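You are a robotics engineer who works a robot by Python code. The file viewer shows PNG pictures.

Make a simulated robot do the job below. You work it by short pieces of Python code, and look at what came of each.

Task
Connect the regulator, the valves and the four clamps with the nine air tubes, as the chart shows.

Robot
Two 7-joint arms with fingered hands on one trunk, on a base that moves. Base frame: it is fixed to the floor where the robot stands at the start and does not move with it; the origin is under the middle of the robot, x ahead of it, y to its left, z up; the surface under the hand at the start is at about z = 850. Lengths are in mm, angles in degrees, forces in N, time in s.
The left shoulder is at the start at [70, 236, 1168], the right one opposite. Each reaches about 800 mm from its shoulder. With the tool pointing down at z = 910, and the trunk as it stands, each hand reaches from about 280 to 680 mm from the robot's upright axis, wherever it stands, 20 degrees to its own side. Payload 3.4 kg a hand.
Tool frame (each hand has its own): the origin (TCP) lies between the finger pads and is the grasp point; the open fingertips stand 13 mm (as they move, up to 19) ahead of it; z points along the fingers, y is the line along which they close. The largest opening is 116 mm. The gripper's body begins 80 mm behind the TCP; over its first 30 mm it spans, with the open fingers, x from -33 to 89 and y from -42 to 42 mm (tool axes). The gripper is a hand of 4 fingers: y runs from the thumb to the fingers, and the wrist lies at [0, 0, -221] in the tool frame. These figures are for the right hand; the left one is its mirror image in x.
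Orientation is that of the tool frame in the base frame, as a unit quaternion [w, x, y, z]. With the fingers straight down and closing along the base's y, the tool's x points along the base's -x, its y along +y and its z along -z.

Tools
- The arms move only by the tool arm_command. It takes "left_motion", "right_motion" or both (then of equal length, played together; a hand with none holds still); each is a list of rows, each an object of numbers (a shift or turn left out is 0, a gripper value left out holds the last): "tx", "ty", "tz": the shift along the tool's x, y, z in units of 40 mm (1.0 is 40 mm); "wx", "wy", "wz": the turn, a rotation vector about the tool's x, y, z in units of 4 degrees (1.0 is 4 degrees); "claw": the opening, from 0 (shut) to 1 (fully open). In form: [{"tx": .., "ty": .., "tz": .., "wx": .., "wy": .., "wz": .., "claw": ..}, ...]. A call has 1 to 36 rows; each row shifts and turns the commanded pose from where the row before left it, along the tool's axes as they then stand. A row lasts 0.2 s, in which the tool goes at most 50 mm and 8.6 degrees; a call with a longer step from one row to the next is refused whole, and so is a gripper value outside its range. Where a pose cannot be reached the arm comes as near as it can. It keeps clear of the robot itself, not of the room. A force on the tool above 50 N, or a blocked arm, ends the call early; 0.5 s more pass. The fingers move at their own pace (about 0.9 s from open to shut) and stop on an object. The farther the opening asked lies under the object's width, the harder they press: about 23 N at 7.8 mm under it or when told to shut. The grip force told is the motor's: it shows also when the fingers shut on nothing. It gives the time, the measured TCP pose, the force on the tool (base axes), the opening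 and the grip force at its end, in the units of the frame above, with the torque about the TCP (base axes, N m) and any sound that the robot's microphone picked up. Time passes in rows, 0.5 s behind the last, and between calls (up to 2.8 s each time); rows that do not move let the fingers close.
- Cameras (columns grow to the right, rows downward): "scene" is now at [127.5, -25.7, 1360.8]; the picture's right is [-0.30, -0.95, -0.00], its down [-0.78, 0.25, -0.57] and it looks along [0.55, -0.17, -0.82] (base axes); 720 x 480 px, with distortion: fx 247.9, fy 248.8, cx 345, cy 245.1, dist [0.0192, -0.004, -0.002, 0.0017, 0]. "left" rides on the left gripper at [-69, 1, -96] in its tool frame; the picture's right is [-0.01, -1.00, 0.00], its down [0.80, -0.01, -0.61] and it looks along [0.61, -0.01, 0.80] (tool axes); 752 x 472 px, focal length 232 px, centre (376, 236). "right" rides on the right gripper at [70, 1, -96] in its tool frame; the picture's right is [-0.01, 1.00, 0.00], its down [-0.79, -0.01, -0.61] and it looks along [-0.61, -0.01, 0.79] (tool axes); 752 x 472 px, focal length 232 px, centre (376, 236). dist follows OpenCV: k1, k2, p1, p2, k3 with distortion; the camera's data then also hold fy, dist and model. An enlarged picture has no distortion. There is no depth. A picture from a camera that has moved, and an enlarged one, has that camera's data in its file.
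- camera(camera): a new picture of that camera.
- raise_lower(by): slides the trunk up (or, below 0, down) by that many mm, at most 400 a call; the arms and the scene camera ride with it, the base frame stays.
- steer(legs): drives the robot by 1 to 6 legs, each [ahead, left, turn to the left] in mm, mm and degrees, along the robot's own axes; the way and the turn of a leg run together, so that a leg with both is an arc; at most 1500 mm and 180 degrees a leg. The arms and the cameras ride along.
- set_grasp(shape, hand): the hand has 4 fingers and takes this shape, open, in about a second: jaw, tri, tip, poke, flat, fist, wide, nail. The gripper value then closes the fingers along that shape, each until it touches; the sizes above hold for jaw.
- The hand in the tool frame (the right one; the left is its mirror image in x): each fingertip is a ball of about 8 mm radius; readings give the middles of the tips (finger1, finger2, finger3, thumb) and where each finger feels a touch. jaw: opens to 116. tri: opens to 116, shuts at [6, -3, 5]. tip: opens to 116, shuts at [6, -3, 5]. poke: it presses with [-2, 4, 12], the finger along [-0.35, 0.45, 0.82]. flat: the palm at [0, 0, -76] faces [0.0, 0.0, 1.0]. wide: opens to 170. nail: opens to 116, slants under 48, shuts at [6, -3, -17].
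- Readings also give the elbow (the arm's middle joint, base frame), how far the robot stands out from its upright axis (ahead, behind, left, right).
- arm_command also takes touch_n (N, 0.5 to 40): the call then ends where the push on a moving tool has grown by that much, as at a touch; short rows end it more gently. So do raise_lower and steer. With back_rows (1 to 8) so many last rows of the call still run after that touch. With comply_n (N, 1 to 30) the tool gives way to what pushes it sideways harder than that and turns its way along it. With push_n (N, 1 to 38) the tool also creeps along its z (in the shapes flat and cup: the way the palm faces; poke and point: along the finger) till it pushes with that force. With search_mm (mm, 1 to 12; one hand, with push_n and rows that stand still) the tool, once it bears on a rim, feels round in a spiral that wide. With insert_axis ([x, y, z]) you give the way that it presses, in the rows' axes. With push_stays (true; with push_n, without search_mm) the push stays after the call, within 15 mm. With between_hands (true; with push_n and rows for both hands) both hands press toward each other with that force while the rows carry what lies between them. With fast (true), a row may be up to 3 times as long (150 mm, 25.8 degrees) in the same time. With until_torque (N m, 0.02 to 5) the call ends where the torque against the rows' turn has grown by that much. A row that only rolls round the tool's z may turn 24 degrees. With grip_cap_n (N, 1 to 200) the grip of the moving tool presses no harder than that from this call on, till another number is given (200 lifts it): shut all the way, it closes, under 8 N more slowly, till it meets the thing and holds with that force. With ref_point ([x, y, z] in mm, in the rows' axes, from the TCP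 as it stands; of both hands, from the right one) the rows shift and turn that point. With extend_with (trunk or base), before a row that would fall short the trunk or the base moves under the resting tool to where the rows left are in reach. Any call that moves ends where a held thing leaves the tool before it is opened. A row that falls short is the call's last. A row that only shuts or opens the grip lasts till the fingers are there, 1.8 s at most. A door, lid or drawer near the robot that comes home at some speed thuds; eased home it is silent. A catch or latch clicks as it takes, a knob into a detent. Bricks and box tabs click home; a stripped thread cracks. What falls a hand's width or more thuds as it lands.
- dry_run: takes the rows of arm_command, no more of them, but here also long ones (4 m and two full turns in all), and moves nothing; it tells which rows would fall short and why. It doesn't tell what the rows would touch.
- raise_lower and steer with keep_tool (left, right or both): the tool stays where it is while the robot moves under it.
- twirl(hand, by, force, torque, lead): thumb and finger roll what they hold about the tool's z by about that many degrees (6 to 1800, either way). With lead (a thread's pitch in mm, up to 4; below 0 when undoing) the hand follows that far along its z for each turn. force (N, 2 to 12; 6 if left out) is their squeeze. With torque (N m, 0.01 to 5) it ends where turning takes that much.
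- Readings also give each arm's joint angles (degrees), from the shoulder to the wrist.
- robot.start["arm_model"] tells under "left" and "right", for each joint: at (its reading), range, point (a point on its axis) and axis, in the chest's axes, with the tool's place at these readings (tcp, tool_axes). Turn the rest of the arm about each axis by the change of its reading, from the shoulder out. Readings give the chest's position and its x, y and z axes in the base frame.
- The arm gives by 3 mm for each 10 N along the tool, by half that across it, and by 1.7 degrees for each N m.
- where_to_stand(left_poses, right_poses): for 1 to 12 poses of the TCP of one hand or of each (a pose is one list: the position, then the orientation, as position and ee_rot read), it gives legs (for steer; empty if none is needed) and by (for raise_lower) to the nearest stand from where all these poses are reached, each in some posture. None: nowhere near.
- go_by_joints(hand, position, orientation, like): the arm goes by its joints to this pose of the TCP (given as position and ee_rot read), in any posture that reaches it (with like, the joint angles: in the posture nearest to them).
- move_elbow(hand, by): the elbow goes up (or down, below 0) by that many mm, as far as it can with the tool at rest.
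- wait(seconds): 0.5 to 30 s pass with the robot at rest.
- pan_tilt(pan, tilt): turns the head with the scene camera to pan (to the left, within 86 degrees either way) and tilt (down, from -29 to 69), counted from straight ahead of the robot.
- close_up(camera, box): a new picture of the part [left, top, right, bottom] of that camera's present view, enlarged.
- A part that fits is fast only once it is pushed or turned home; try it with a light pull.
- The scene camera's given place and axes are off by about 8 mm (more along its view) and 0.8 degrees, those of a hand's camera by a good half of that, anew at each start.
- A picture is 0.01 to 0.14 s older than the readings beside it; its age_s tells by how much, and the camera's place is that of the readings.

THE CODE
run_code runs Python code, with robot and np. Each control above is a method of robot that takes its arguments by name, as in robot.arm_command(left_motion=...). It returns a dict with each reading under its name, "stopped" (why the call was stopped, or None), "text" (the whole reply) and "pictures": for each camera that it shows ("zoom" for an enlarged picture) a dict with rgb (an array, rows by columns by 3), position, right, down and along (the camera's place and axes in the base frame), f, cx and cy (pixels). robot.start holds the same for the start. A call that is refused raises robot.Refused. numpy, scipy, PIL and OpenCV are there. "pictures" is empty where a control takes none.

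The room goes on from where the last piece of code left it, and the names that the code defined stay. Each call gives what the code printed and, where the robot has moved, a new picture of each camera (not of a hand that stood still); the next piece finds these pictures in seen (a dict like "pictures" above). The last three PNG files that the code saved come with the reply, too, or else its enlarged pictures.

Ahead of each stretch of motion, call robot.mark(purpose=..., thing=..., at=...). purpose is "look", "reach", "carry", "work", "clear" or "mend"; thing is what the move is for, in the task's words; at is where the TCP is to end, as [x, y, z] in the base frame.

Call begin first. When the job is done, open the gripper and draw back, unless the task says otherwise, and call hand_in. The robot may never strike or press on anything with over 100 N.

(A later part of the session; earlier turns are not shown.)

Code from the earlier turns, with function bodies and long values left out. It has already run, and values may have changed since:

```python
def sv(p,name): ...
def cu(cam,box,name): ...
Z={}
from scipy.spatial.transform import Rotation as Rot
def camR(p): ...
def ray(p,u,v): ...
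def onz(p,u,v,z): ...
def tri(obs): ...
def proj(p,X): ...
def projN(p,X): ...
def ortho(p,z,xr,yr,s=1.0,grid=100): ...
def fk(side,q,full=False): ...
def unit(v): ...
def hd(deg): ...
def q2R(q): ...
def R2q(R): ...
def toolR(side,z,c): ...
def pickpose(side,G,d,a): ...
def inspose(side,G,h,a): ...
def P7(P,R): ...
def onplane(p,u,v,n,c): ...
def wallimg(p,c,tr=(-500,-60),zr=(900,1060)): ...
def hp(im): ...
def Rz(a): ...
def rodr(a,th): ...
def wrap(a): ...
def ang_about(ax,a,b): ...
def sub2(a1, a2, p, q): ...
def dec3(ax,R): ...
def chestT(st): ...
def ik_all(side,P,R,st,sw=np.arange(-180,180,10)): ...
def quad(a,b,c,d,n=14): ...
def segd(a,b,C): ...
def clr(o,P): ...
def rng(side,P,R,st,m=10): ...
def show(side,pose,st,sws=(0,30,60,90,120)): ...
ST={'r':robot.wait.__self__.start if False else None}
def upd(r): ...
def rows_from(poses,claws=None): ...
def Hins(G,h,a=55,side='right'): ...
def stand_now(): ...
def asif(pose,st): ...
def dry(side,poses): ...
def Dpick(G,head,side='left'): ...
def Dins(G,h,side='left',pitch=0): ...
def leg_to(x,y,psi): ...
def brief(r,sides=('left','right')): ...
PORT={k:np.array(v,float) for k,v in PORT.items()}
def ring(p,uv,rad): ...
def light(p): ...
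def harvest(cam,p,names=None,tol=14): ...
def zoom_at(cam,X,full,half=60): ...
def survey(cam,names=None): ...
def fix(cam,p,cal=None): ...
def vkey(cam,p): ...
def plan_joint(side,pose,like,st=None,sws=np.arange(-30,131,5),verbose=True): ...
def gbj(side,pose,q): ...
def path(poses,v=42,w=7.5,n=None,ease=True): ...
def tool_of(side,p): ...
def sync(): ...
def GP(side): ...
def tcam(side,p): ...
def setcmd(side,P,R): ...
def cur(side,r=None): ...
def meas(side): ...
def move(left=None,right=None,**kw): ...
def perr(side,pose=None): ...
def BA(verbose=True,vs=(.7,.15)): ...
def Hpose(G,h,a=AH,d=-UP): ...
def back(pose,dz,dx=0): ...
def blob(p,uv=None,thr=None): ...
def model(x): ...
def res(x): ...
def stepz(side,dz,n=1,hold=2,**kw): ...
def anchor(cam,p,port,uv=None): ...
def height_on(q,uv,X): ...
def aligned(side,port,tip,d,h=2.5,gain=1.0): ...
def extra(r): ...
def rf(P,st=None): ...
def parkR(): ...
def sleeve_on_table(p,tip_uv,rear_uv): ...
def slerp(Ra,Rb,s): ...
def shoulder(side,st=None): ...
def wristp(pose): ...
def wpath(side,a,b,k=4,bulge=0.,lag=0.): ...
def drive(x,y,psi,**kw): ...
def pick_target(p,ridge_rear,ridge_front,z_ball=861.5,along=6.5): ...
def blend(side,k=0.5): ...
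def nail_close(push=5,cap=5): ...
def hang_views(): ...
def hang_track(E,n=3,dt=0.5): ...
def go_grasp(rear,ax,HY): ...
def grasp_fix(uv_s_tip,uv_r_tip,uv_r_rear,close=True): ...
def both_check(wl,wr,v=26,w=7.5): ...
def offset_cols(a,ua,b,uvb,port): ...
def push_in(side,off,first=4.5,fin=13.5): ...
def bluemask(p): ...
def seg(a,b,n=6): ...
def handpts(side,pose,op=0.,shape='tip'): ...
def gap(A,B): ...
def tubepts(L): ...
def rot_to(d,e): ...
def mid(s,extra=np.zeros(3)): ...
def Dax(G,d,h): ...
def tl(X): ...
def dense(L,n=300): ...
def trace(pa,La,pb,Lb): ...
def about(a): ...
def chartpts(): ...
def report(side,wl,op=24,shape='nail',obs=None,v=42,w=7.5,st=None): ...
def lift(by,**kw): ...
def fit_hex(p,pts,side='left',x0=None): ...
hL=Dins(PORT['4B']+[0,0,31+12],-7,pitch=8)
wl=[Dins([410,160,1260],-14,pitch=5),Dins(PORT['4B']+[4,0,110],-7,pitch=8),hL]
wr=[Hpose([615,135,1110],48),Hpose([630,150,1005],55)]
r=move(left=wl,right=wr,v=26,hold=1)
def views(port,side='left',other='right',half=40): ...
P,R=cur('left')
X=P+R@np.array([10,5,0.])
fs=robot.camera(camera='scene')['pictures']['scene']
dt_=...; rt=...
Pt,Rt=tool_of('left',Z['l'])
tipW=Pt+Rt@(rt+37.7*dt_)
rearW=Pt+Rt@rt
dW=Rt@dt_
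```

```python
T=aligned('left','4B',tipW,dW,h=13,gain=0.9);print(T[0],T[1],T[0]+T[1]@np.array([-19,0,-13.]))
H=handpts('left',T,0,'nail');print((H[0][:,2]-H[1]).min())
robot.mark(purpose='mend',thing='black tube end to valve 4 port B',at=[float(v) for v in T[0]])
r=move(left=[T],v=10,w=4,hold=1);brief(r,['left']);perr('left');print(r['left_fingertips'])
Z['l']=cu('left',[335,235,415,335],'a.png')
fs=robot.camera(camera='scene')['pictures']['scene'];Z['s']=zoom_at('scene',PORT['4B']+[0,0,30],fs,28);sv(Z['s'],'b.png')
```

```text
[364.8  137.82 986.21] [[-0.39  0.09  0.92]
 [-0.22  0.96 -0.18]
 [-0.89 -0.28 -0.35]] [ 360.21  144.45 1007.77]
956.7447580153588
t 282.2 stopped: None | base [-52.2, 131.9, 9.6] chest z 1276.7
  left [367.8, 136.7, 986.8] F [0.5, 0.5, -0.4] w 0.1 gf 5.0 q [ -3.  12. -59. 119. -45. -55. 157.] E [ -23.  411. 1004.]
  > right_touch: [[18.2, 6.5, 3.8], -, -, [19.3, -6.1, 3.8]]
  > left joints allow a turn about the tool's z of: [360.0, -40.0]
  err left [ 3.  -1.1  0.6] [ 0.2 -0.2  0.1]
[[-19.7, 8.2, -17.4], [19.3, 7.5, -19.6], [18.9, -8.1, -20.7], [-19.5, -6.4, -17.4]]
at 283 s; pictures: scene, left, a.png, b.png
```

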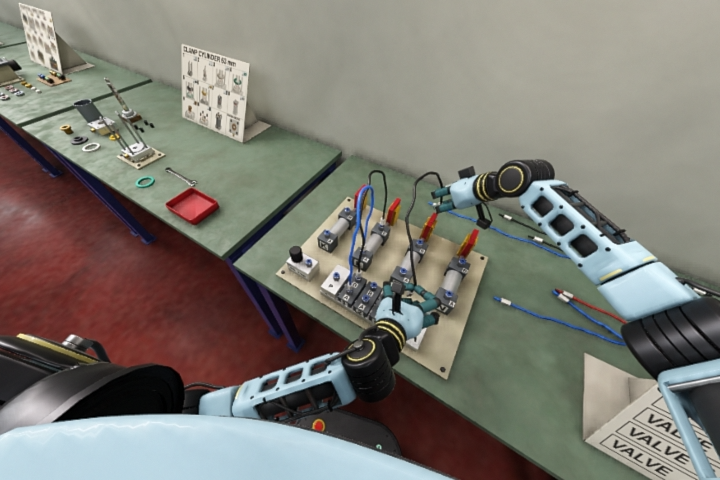

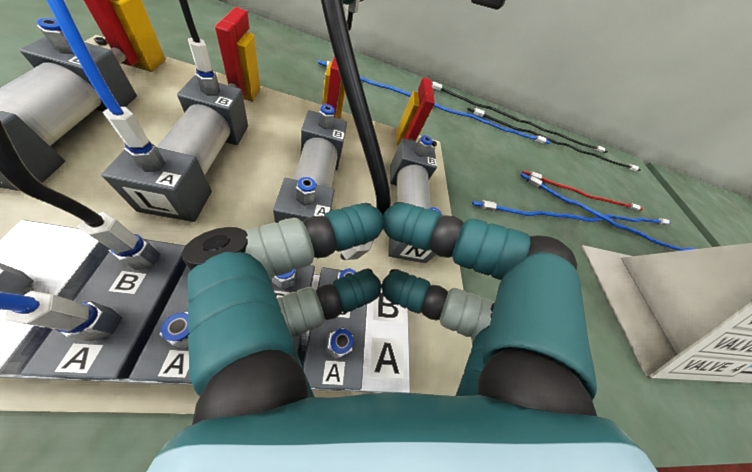

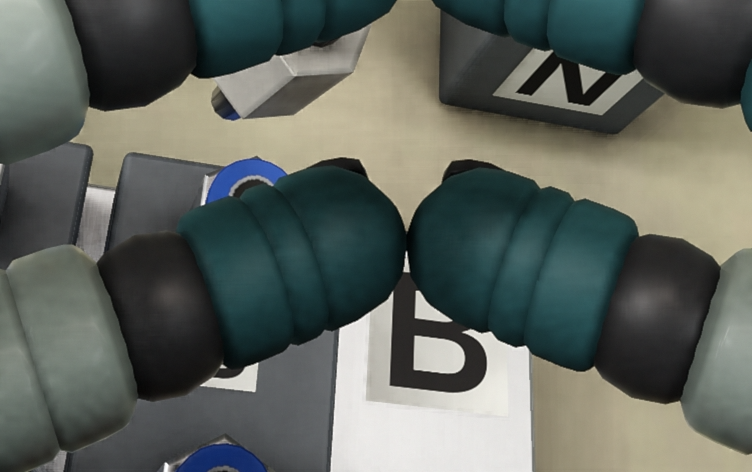

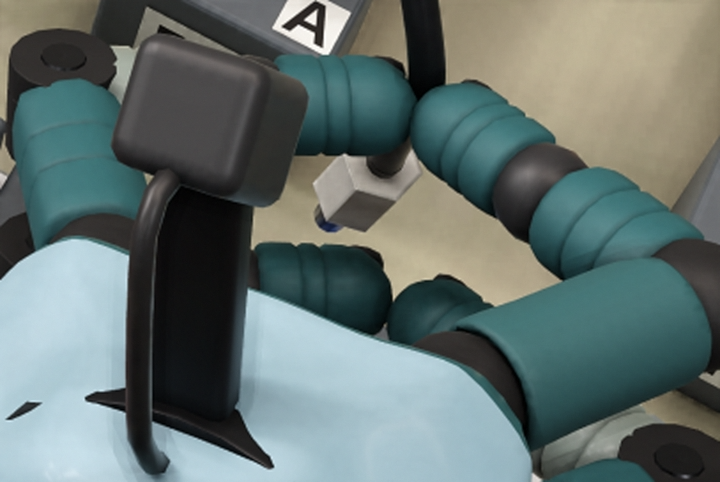

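```python
def stub(pl,uv,L=71.,piv=np.array([-19,0,-13.]),ps=None,uvs=None):
    Pt,Rt=tool_of('left',pl);C=Pt+Rt@piv;out=[]
    for cam,p,q in (('left',pl,uv),('scene',ps,uvs)):
        if p is None: continue
        o,d=ray(fix(cam,p),*q);w=o-C;B=w@d;X=o+(-B+np.sqrt(B*B-(w@w-L*L)))*d;dd=unit(X-C);out.append(X)
        print(cam,'pivot',C.round(1),'tip',X.round(1),'dir',dd,'tilt',np.degrees(np.arccos(-dd[2])).round(1),'az',np.degrees(np.arctan2(dd[1],dd[0])).round())
    return C,out
C,o=stub(Z['l'],(228,102),ps=Z['s'],uvs=(328,217))
print(tri([(fix('left',Z['l']),228,102),(fix('scene',Z['s']),328,217)]))
rt,dt_=fit_hex(Z['l'],[(0,0,294,75),(22,0,243,119),(0,1,351,73),(0,2,369,28),(22,5,214,79),(37.7,None,228,102)],x0=[10,5,0,0,-30,20]);Pt,Rt=tool_of('left',Z['l']);print(Pt+Rt@rt,Pt+Rt@(rt+37.7*dt_),Rt@dt_)
```

```text
left pivot [ 361.6  145.1 1008.6] tip [374.  149.6 938.9] dir [ 0.17  0.06 -0.98] tilt 10.7 az 20.0
scene pivot [ 361.6  145.1 1008.6] tip [373.8 149.9 938.9] dir [ 0.17  0.07 -0.98] tilt 10.6 az 21.0
(array([373.38, 149.86, 939.9 ]), [0.17, 0.17])
rear [12.8 10.4  8.7] tip [42.3 25.1 26.9] tip fwd tilt 28.9 side tilt 22.9 rms 1.3
[370.13 144.1  969.74] [376.66 148.28 932.84] [ 0.17  0.11 -0.98]
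at 283 s; pictures: none, as the robot has not moved
```

```python
print(proj(fix('left',Z['l']),PORT['4B']))
tipW=0.5*(o[0]+o[1]);P,R=cur('left');T=(P+PORT['4B']+[0,0,4]-tipW,R)
r=move(left=[T],v=6,hold=1);brief(r,['left'])
Z['l']=cu('left',[320,232,385,285],'a.png')
fs=robot.camera(camera='scene')['pictures']['scene'];Z['s']=zoom_at('scene',PORT['4B']+[0,0,12],fs,18);sv(Z['s'],'b.png')
```

```text
[249.71 200.2 ]
t 284.4 stopped: None | base [-52.2, 131.9, 9.6] chest z 1275.9
  left [357.6, 130.4, 976.1] F [-0.2, -0.5, -0.4] w 0.1 gf 4.7 q [-11.   8. -56. 118. -49. -49. 154.] E [ -56.  384. 1004.]
  > right_touch: [[18.8, 5.9, 3.6], -, -, [19.2, -5.7, 4.6]]
  > left joints allow a turn about the tool's z of: [360.0, -30.0]
at 285 s; pictures: scene, left, a.png, b.png
```

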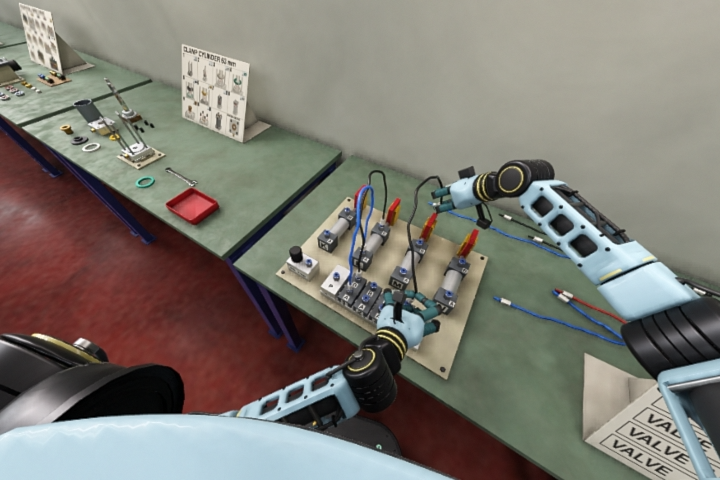

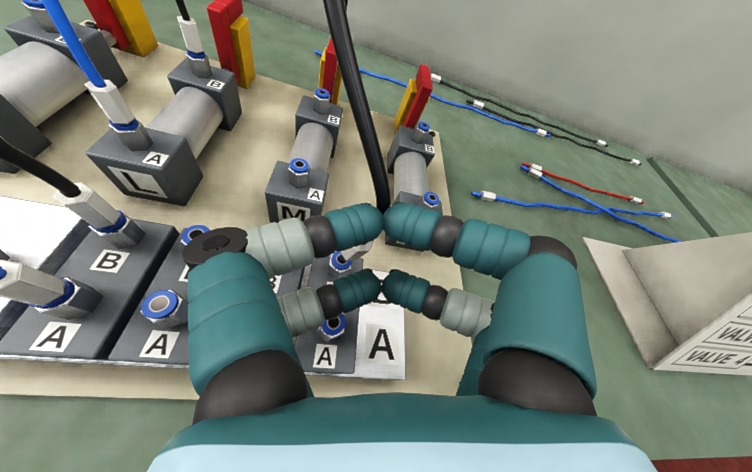

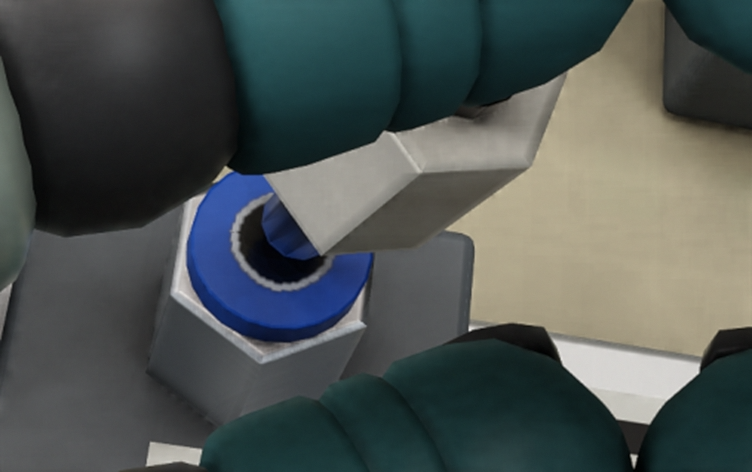

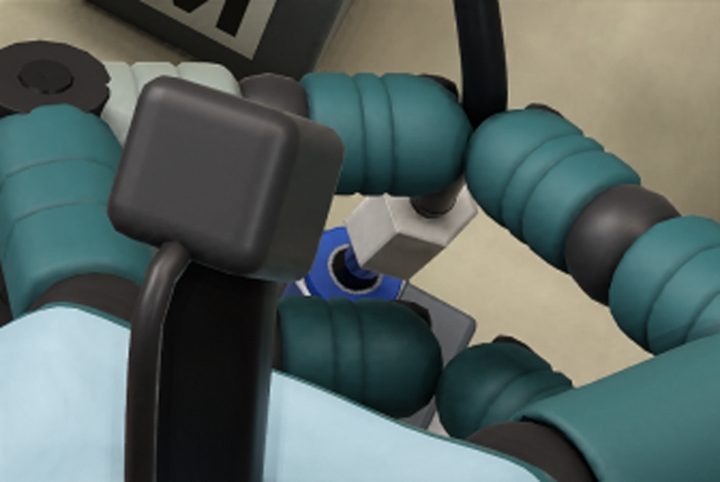

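```python
A=anchor('left',Z['l'],'4B',(283,241));S_=anchor('scene',Z['s'],'4B',(354,268))
rt,dt_=fit_hex(Z['l'],[(0,0,420,172),(22,0,322,254),(0,1,528,166),(22,1,415,246),(0,2,567,73),(22,5,268,174),(37.7,None,300,224)],x0=[10,5,0,0,-30,20]);Pt,Rt=tool_of('left',Z['l'])
sh_=A['position']-fix('left',Z['l'])['position'];print('anchor shift',sh_,'tip off',Pt+Rt@(rt+37.7*dt_)+sh_-PORT['4B'],Rt@dt_,'pivot-rear',np.linalg.norm(rt-[-19,0,-13]))
print(tri([(A,300,224),(S_,364,259)])[0]-PORT['4B'])
for h in (0,2,4,6): print(h,onz(A,300,224,PORT['4B'][2]+h)-PORT['4B'],onz(S_,364,259,PORT['4B'][2]+h)-PORT['4B'])
print('pivot',Pt+Rt@np.array([-19,0,-13.])+sh_-PORT['4B'])
```

```text
rear [ 9.3 10.3  4.6] tip [39.  24.3 23.1] tip fwd tilt 29.4 side tilt 21.9 rms 1.4
anchor shift [ 0.2  -0.39  0.16] tip off [ 1.09 -1.23  1.21] [ 0.18  0.09 -0.98] pivot-rear 34.85766613091736
[-0.42 -0.62  4.42]
0 [ 1.53 -1.36  0.  ] [ 2.08 -0.97  0.  ]
2 [ 0.59 -0.99  2.  ] [ 1.   -0.84  2.  ]
4 [-0.34 -0.63  4.  ] [-0.08 -0.7   4.  ]
6 [-1.27 -0.26  6.  ] [-1.16 -0.57  6.  ]
pivot [-11.76  -5.16  72.45]
at 285 s; pictures: none, as the robot has not moved
```

```python
P,R=cur('left');dW=Rt@dt_;P1=P+[-0.5,0.9,0]+1.0*dW;P2=P+[-0.5,0.9,0]+5.5*dW+[1.5,0.6,0]
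robot.mark(purpose='work',thing='black tube end into valve 4 port B',at=[float(v) for v in P+[11,5,-17]])
r=move(left=[(P1,R),(P2,R)],v=2,touch_n=4,check=False,hold=2);print(r['stopped'],r['left_position'],r.get('left_mean force'),r['left_ft_force'])
Z['l']=cu('left',[320,232,385,285],'a.png')
```

```text
None [358.6, 134.2, 970.2] [-0.3, 0.02, -0.43] [0.3, 0.5, -1.0]
at 286 s; pictures: scene, left, a.png
```

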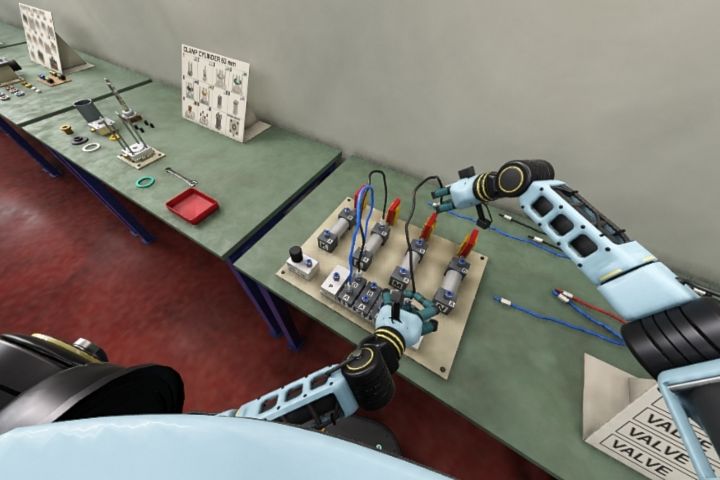

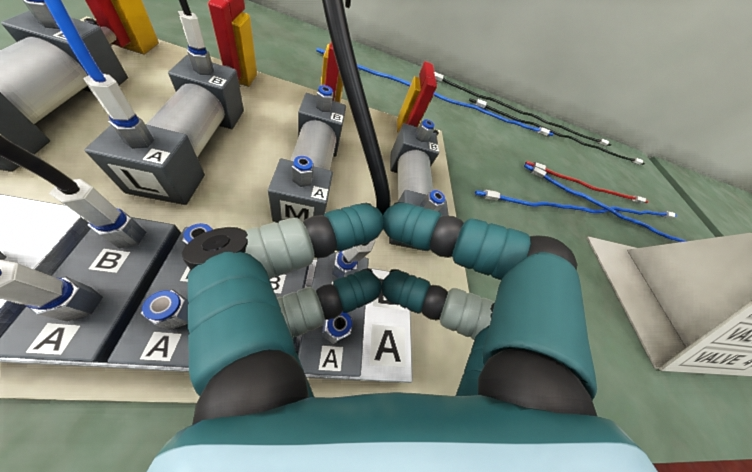

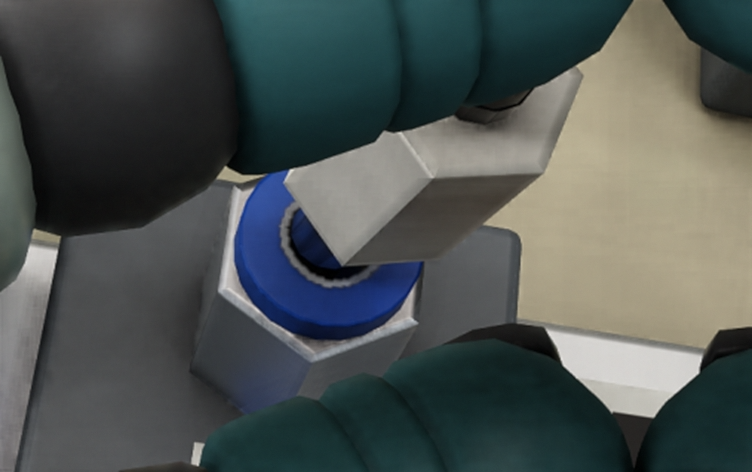

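```python
P,R=cur('left')
r=move(left=[(P+[4.5,1.6,-1.8],R),(P+[9.3,3.2,-3.8],R)],v=2.5,touch_n=6,check=False,hold=2);print(r['stopped'],r['left_position'],r.get('left_mean force'),r['left_ft_force'])
Z['l']=cu('left',[325,232,405,300],'a.png')
fs=robot.camera(camera='scene')['pictures']['scene'];Z['s']=zoom_at('scene',PORT['4B']+[0,0,22],fs,18);sv(Z['s'],'b.png')
```

```text
None [367.5, 136.8, 967.7] [0.07, 0.02, 0.98] [0.3, -0.6, 1.2]
at 288 s; pictures: scene, left, a.png, b.png
```

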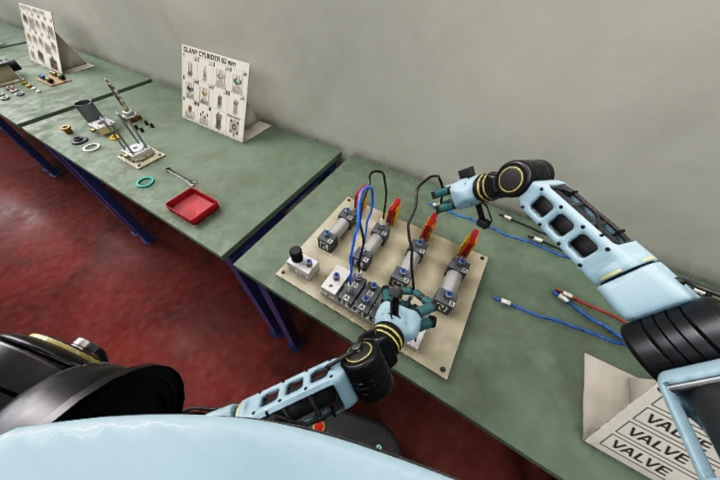

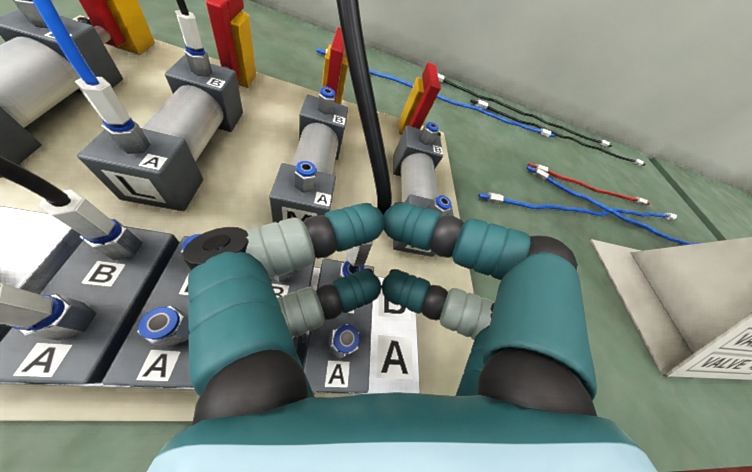

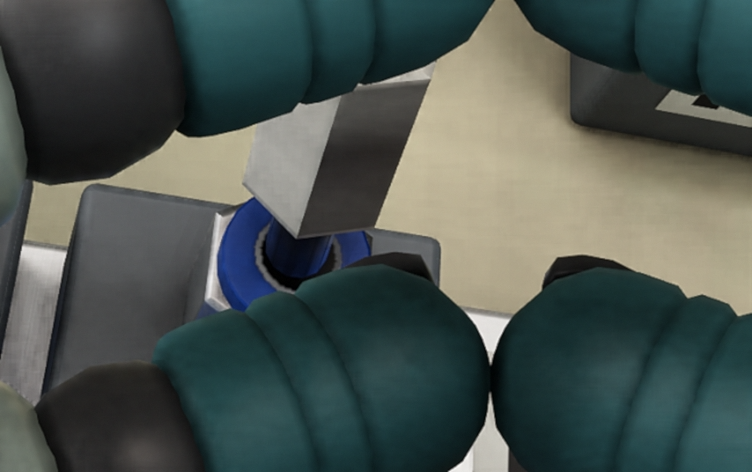

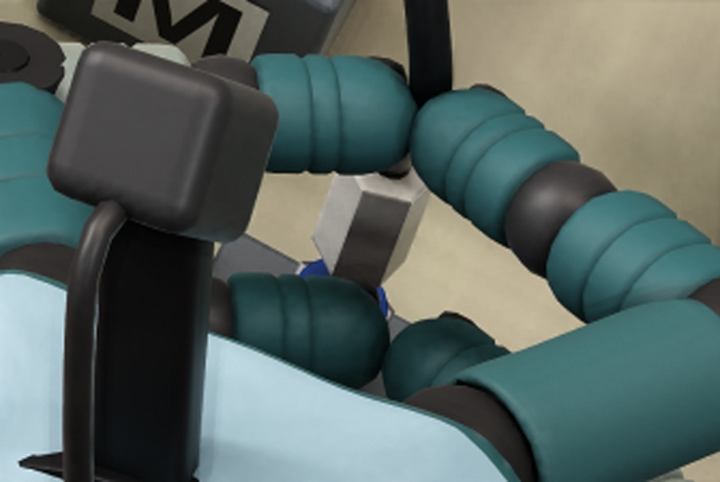

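```python
A=anchor('left',Z['l'],'4B',(296,256));sh_=A['position']-fix('left',Z['l'])['position']
rt,dt_=fit_hex(Z['l'],[(0,0,341,96),(22,0,298,238),(0,1,430,80),(22,1,376,227),(22,5,244,184)],x0=[10,5,0,0,-20,15]);Pt,Rt=tool_of('left',Z['l'])
print('shift',sh_,'tip off',Pt+Rt@(rt+37.7*dt_)+sh_-PORT['4B'],'rear',Pt+Rt@rt+sh_-PORT['4B'],Rt@dt_,'pivot',Pt+Rt@np.array([-19,0,-13.])+sh_-PORT['4B'])
S_=fix('scene',Z['s']);print([proj(S_,PORT['4B']+[0,0,h]).round() for h in (0,12,34,64)])
```

```text
rear [3.6 9.5 1.9] tip [39.2 17.1 11.7] tip fwd tilt 15.1 side tilt 11.6 rms 1.2
shift [-0.37  0.23 -0.2 ] tip off [ 0.25 -0.18 -1.16] rear [ 4.32  2.36 36.24] [-0.11 -0.07 -0.99] pivot [-1.48  1.13 64.28]
[array([338., 297.]), array([355., 263.]), array([388., 197.]), array([436., 101.])]
at 288 s; pictures: none, as the robot has not moved
```

```python
r=upd(robot.arm_command(left_motion=[{"claw":0.0}],grip_cap_n=11));print(r['left_grip_force'],r['left_fingertips'],r.get('left_touch'))
Z['l0']=cu('left',[345,150,425,270],'b.png')
P,R=cur('left')
r=move(left=[(P+[-1.0,-1.2,-1.0],R),(P+[-1.5,-1.6,-5],R)],v=2.5,touch_n=6,check=False,hold=2);print(r['stopped'],r['left_position'],r.get('left_mean force'),r['left_ft_force'])
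Z['l']=cu('left',[325,232,405,300],'a.png')
fs=robot.camera(camera='scene')['pictures']['scene'];Z['s']=zoom_at('scene',PORT['4B']+[0,0,22],fs,18);sv(Z['s'],'c.png')
```

```text
11.1 [[-18.4, 7.1, -18.6], [18.7, 6.7, -20.6], [19.7, -5.6, -20.7], [-19.5, -6.4, -17.4]] None
None [367.1, 134.8, 962.7] [-0.34, 0.3, 1.43] [-1.1, 1.2, 1.4]
at 291 s; pictures: scene, left, b.png, a.png, c.png
```

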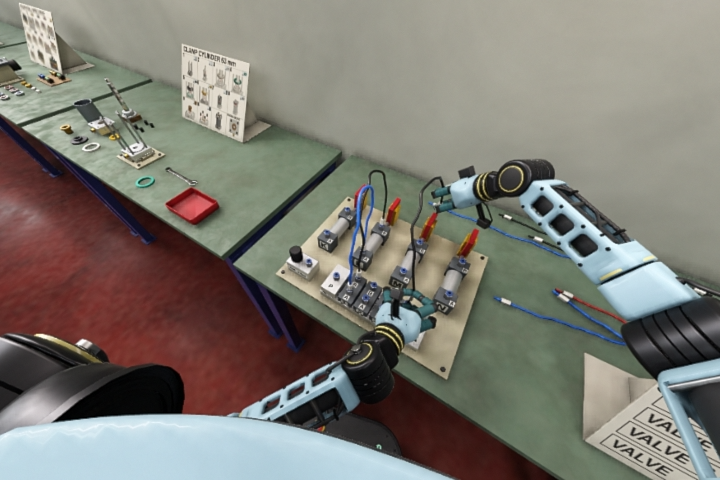

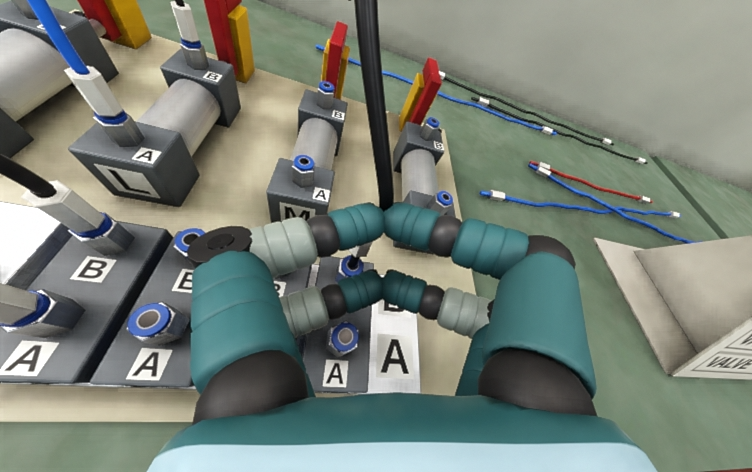

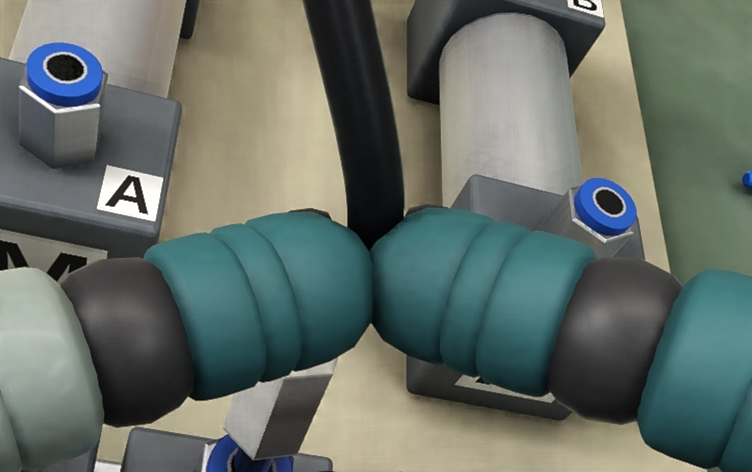

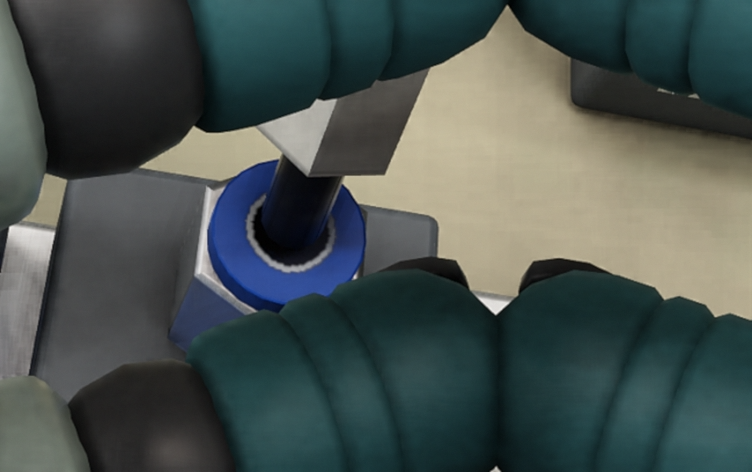

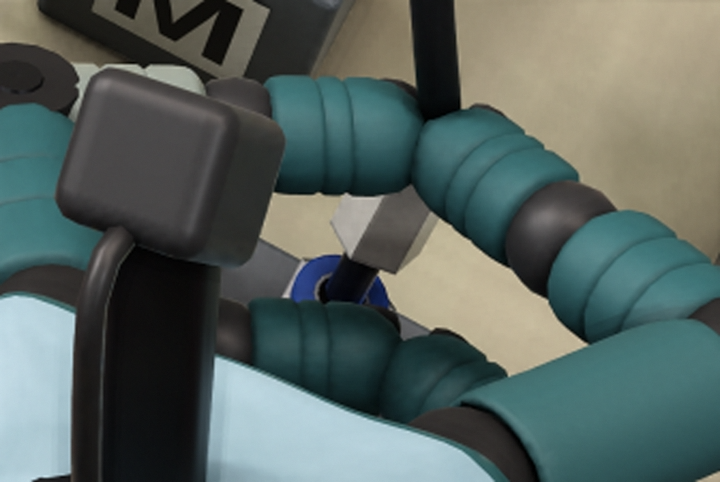

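```python
robot.mark(purpose='mend',thing='black tube end in valve 4 port B',at=[385,141,972])
r=upd(robot.arm_command(left_motion=[{"claw":12/116.},{"claw":28/116.},{"tz":0},{"tz":0}]));brief(r,['left'])
Z['l']=cu('left',[315,205,415,300],'a.png')
fs=robot.camera(camera='scene')['pictures']['scene'];Z['s']=zoom_at('scene',PORT['4B']+[0,0,30],fs,22);sv(Z['s'],'b.png')
```

```text
t 292.6 stopped: None | base [-52.2, 131.9, 9.6] chest z 1275.8
  left [367.3, 135.6, 962.6] F [-0.3, 0.3, 0.2] w 26.9 gf 0.1 q [-13.   6. -52. 115. -49. -44. 152.] E [ -65.  380. 1003.]
  > right_touch: [[18.4, 5.8, 3.4], -, -, [18.2, -5.4, 3.0]]
  > left joints allow a turn about the tool's z of: [360.0, -30.0]
at 293 s; pictures: scene, left, a.png, b.png
```

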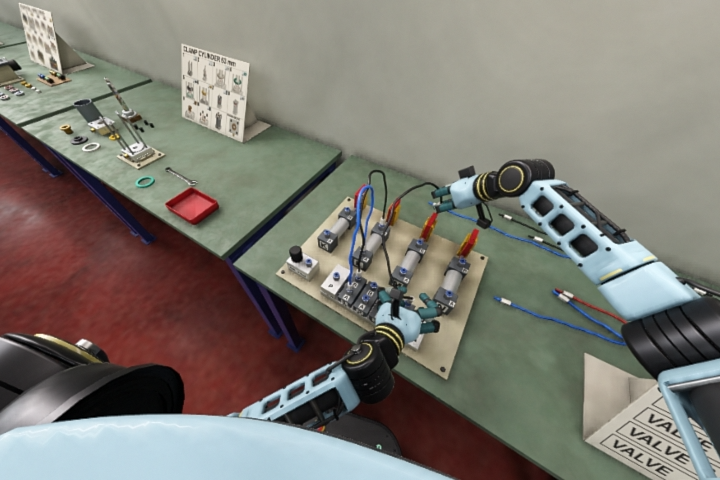

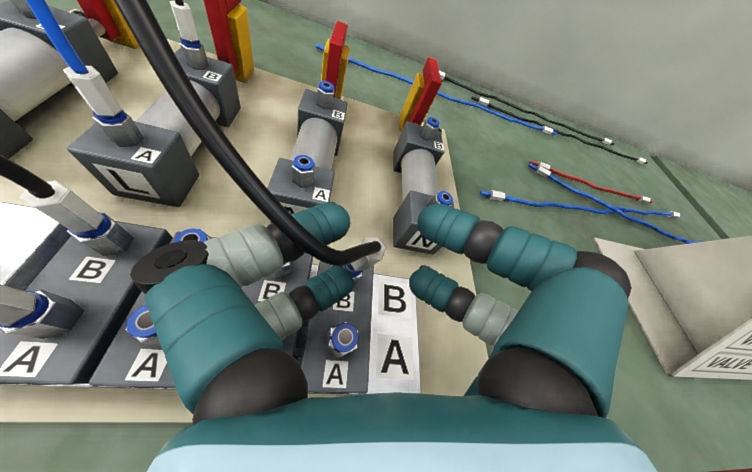

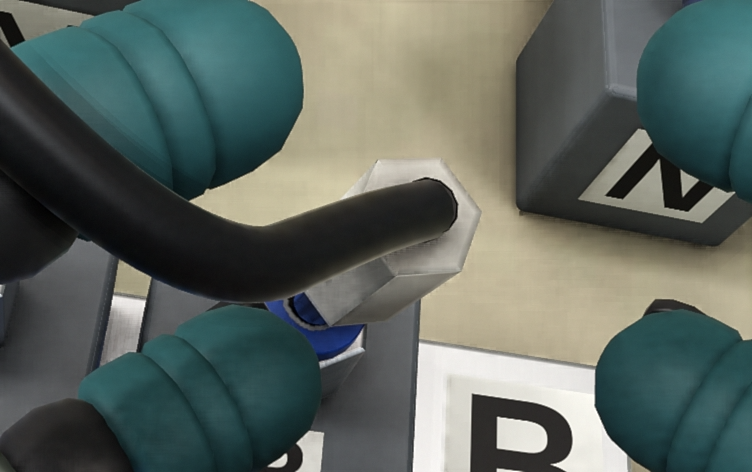

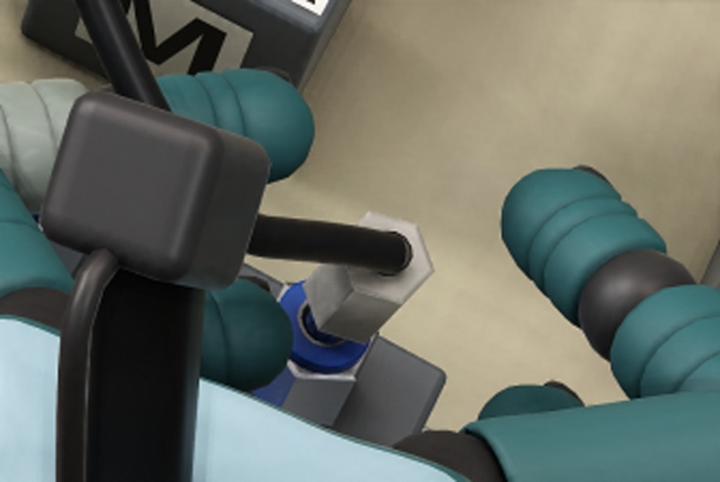

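```python
rt,dt_=fit_hex(Z['l'],[(0,0,399,275),(0,1,461,272),(0,2,481,212),(0,3,442,160),(0,4,380,160),(22,0,329,324),(22,1,388,318)],x0=[10,5,0,0,-20,15]);Pt,Rt=tool_of('left',Z['l'])
rearW=Pt+Rt@rt;dW=Rt@dt_;print('rear',rearW-PORT['4B'],'tip',rearW+37.7*dW-PORT['4B'],dW,np.degrees(np.arccos(-dW[2])))
L_,S_=fix('left',Z['l']),fix('scene',Z['s']);print(proj(L_,PORT['4B']),proj(S_,PORT['4B']),proj(S_,rearW))
for uv,p in (((420,216),L_),((388,255),S_)):
    o_,d_=ray(p,*uv);w=o_-(PORT['4B']-[0,0,1.5]);B=w@d_;X=o_+(-B-np.sqrt(B*B-(w@w-37.7**2)))*d_;print(X-PORT['4B'])
print([(Pt+Rt@np.array(f)-PORT['4B']).round() for f in ST['r']['left_fingertips']])
```

```text
rear [ 4.9  3.8 -7.1] tip [35.1 17.5 10.8] tip fwd tilt 28.3 side tilt 21.3 rms 0.9
rear [-4.25 -3.22 34.1 ] tip [ 1.69 -0.22 -3.01] [ 0.16  0.08 -0.98] 10.159026730912194
[316.64 304.91] [322.73 318.22] [386.58 250.85]
[-5.15 -2.59 35.76]
[-5.64 -3.47 35.61]
[array([-2., 21., 53.]), array([-17.,  13.,  20.]), array([-22., -29.,  32.]), array([ -6., -21.,  65.])]
at 293 s; pictures: none, as the robot has not moved
```

```python
def Droll(G,h,pitch,roll):
    R=Dins(G,h,pitch=pitch)[1];R=Rot.from_rotvec(-np.radians(roll)*hd(h)).as_matrix()@R;return np.array(G,float)-R@GP('left'),R
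rearW=PORT['4B']+[-4.8,-3,35.2];dW=unit(np.array([5.3,3,-37.2]));T=Droll(rearW+10*dW,-7,12,4);print(T[1],[(T[0]+T[1]@np.array(f)-PORT['4B']).round() for f in ST['r']['left_fingertips']])
r=move(left=[T],v=8,w=4,hold=1);brief(r,['left']);perr('left')
Z['l']=cu('left',[330,225,430,335],'a.png')
fs=robot.camera(camera='scene')['pictures']['scene'];Z['s']=zoom_at('scene',PORT['4B']+[0,0,30],fs,22);sv(Z['s'],'b.png')
```

```text
[[-0.21  0.12  0.97]
 [-0.04  0.99 -0.13]
 [-0.98 -0.07 -0.21]] [array([ 8., 21., 60.]), array([ 0., 20., 24.]), array([ -6., -24.,  26.]), array([  2., -22.,  63.])]
t 294.0 stopped: None | base [-52.2, 131.9, 9.6] chest z 1275.8
  left [381.9, 140.0, 964.8] F [-0.2, -0.2, 0.0] w 26.9 gf 0.1 q [-11.   6. -52. 109. -67. -39. 157.] E [ -58.  375. 1005.]
  > right_touch: [[17.9, 6.2, 3.6], -, -, [17.5, -6.1, 2.7]]
  > left joints allow a turn about the tool's z of: [360.0, -20.0]
  err left [ 0.2 -0.2 -0.4] [0.  0.  0.1]
at 294 s; pictures: scene, left, a.png, b.png
```

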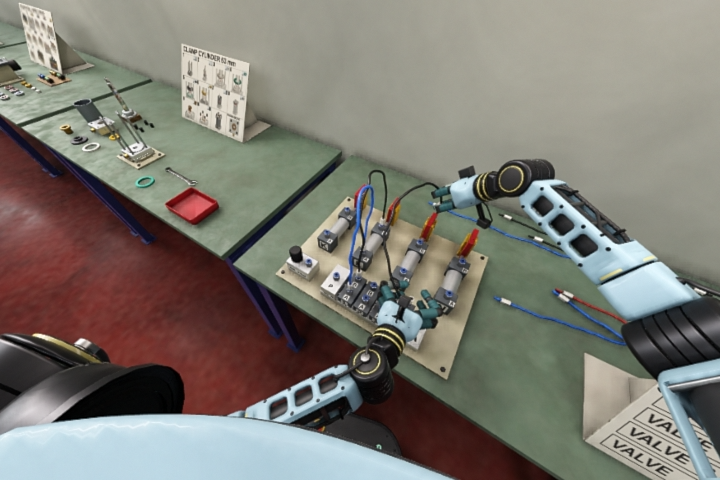

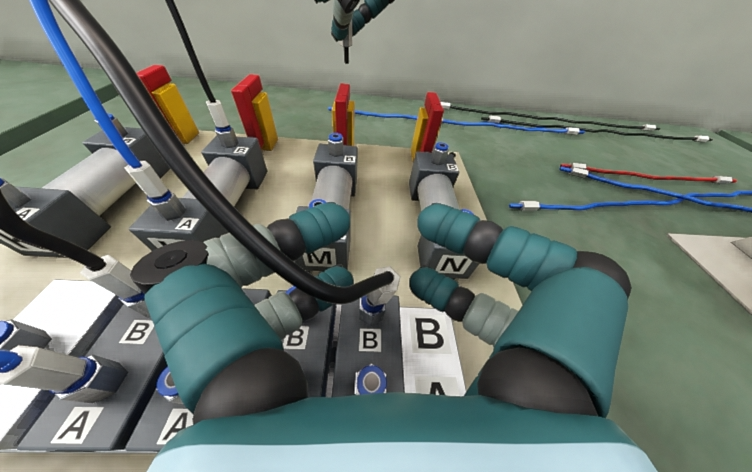

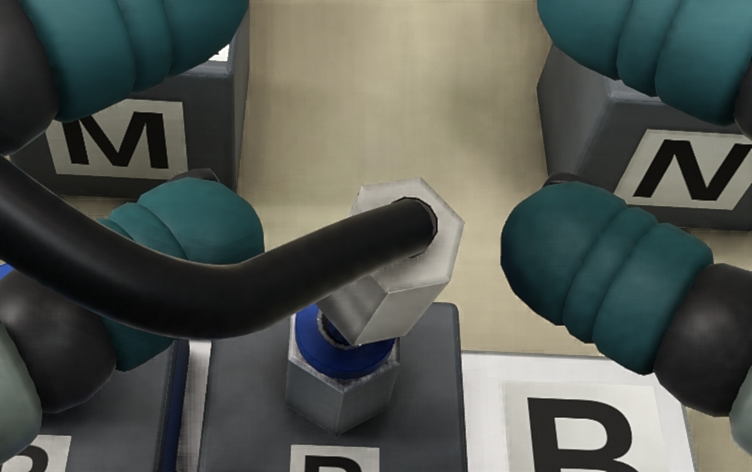

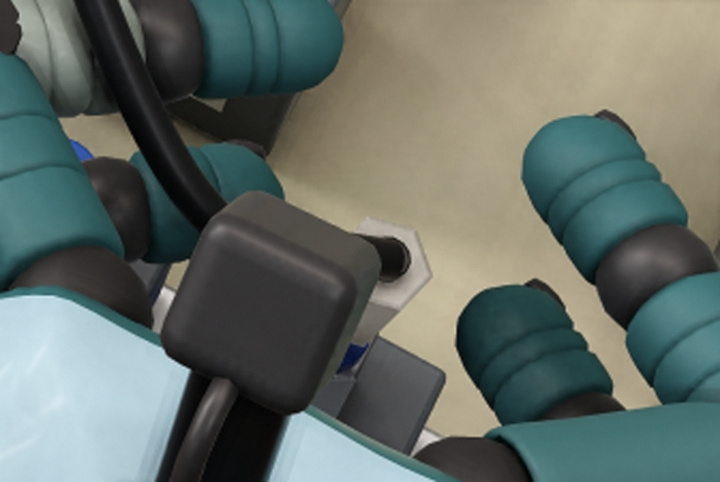

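```python
rt,dt_=fit_hex(Z['l'],[(0,0,388,292),(0,1,448,284),(0,2,465,223),(0,3,422,178),(0,4,362,185),(22,0,352,346),(22,1,404,336),(22,5,317,302)],x0=[10,0,-17,0,-20,10]);Pt,Rt=tool_of('left',Z['l'])
rearW=Pt+Rt@rt;dW=Rt@dt_;print('rear',rearW-PORT['4B'],'tip',rearW+37.7*dW-PORT['4B'],dW,'pinch point in tool',rt+9.5*dt_)
```

```text
rear [ 10.2  -2.2 -22.8] tip [44.8  3.6 -9.2] tip fwd tilt 21.2 side tilt 8.9 rms 1.0
rear [-6.13 -2.05 34.55] tip [ 0.25  0.5  -2.52] [ 0.17  0.07 -0.98] pinch point in tool [ 18.92  -0.74 -19.38]
at 294 s; pictures: none, as the robot has not moved
```

```python
P,R=cur('left');r=move(left=[(P+R@np.array([0,-0.5,-1.3]),R)],check=False)
r=upd(robot.arm_command(left_motion=[{"claw":0.0},{"tz":0}],grip_cap_n=6));print(r['left_grip_force'],r['left_fingertips'],r.get('left_touch'),r['left_ft_force'])
r=upd(robot.arm_command(left_motion=[{"claw":0.0},{"tz":0}],grip_cap_n=18));print(r['left_grip_force'],r['left_fingertips'],r.get('left_touch'),r['left_ft_force'])
Z['l']=cu('left',[346,250,416,330],'a.png')
```

```text
5.7 [[-18.8, 7.4, -14.9], [19.4, 12.7, -18.1], [19.4, -12.6, -16.6], [-19.6, -4.9, -16.2]] [None, [19.0, 6.9, -16.9], [17.5, -5.3, -19.2], None] [1.5, 0.4, -0.4]
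18.6 [[-18.2, 6.5, -16.6], [19.2, 12.2, -18.2], [20.1, -11.2, -17.7], [-19.5, -3.9, -16.5]] [None, [18.5, 6.7, -18.0], [18.2, -5.5, -19.2], None] [0.3, 0.2, -0.5]
at 297 s; pictures: scene, left, a.png
```

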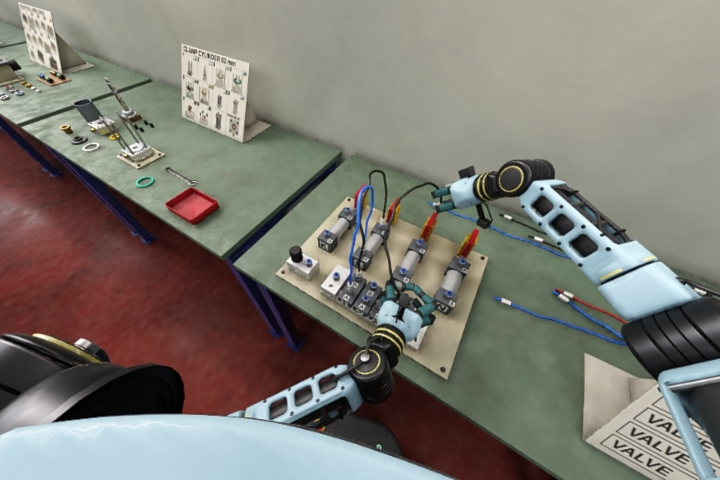

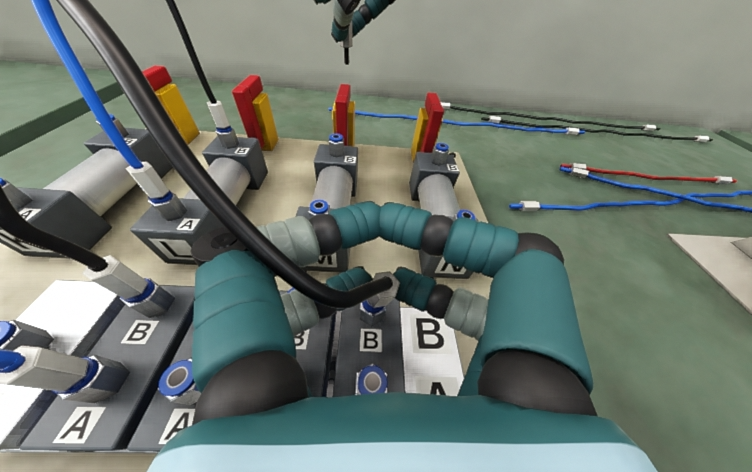

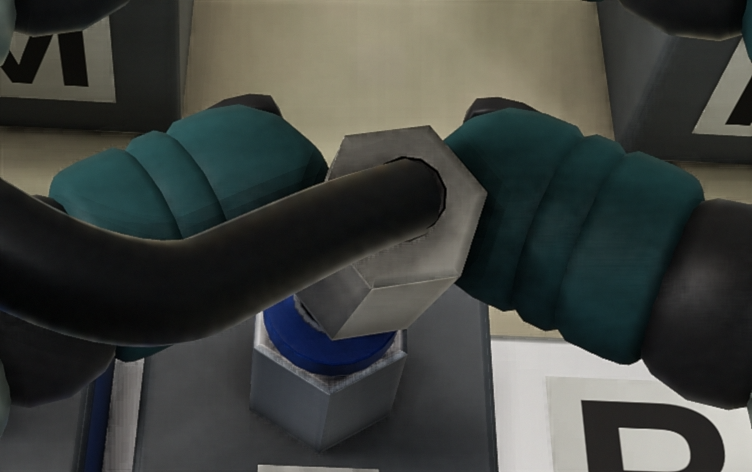

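```python
rt,dt_=fit_hex(Z['l'],[(0,0,372,289),(0,1,459,277),(0,2,487,190),(0,3,428,125),(0,4,344,135),(22,0,335,340),(22,1,407,329),(22,5,293,294)],x0=[10,0,-17,0,-20,10]);Pt,Rt=tool_of('left',Z['l'])
rearW=Pt+Rt@rt;dW=Rt@dt_;tipW=rearW+37.7*dW;print('rear',rearW-PORT['4B'],'tip',tipW-PORT['4B'],dW,'pinch point in tool',rt+9.5*dt_)
A=anchor('left',Z['l'],'4B',(331,307));sh_=A['position']-fix('left',Z['l'])['position'];print(sh_,proj(fix('left',Z['l']),PORT['4B']))
blend('left');tipW=np.r_[PORT['4B'][:2],tipW[2]]
T=aligned('left','4B',tipW,dW,h=tipW[2]-PORT['4B'][2]-0.5);print(T[0]+T[1]@GP('left')-PORT['4B'])
robot.mark(purpose='work',thing='black tube end into valve 4 port B',at=[float(v) for v in T[0]-[0,0,12]])
r=move(left=[T],v=3,w=3,touch_n=7,check=False,hold=1);print(r['stopped'],r['left_position'],r['left_ft_force'])
Z['l']=cu('left',[346,250,416,330],'a.png')
```

```text
rear [ 11.9  -1.5 -24.5] tip [46.1  2.9 -9.2] tip fwd tilt 23.9 side tilt 6.7 rms 3.6
rear [-8.13 -0.75 33.67] tip [-0.21  0.18 -3.17] [ 0.21  0.02 -0.98] pinch point in tool [ 20.54  -0.41 -20.67]
[ 0.96 -1.37  0.6 ] [343.81 294.42]
[ 2.19 -1.51 25.27]
None [390.5, 139.7, 960.6] [0.7, 0.9, 0.9]
at 299 s; pictures: scene, left, a.png
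```

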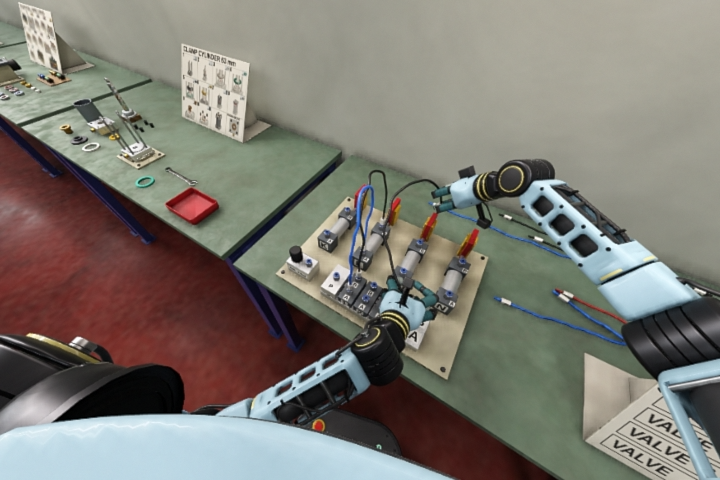

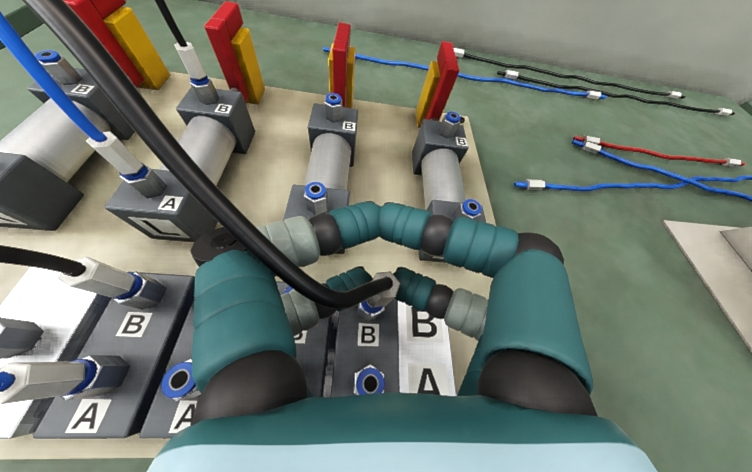

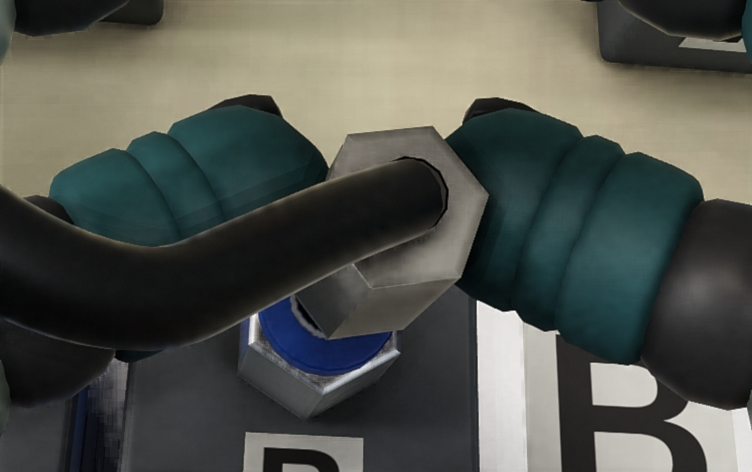

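```python
P,R=cur('left');z0=meas('left')[0][2]
r=move(left=[(P+[-0.5,0.3,-19],R)],v=3,touch_n=13.5,check=False);print(r['stopped'] and r['stopped'][:30],r['left_position'],r['left_ft_force'],'travel',z0-r['left_position'][2],extra(r)[1:],r.get('left_touch'))
Z['l']=cu('left',[346,250,416,330],'a.png')
fs=robot.camera(camera='scene')['pictures']['scene'];Z['s']=zoom_at('scene',PORT['4B']+[0,0,30],fs,22);sv(Z['s'],'b.png')
```

```text
None [390.5, 139.8, 946.5] [1.8, 2.3, 12.6] travel 14.100000000000023 [] [None, [19.1, 6.7, -18.4], [18.6, -5.3, -19.6], None]
at 301 s; pictures: scene, left, a.png, b.png
```

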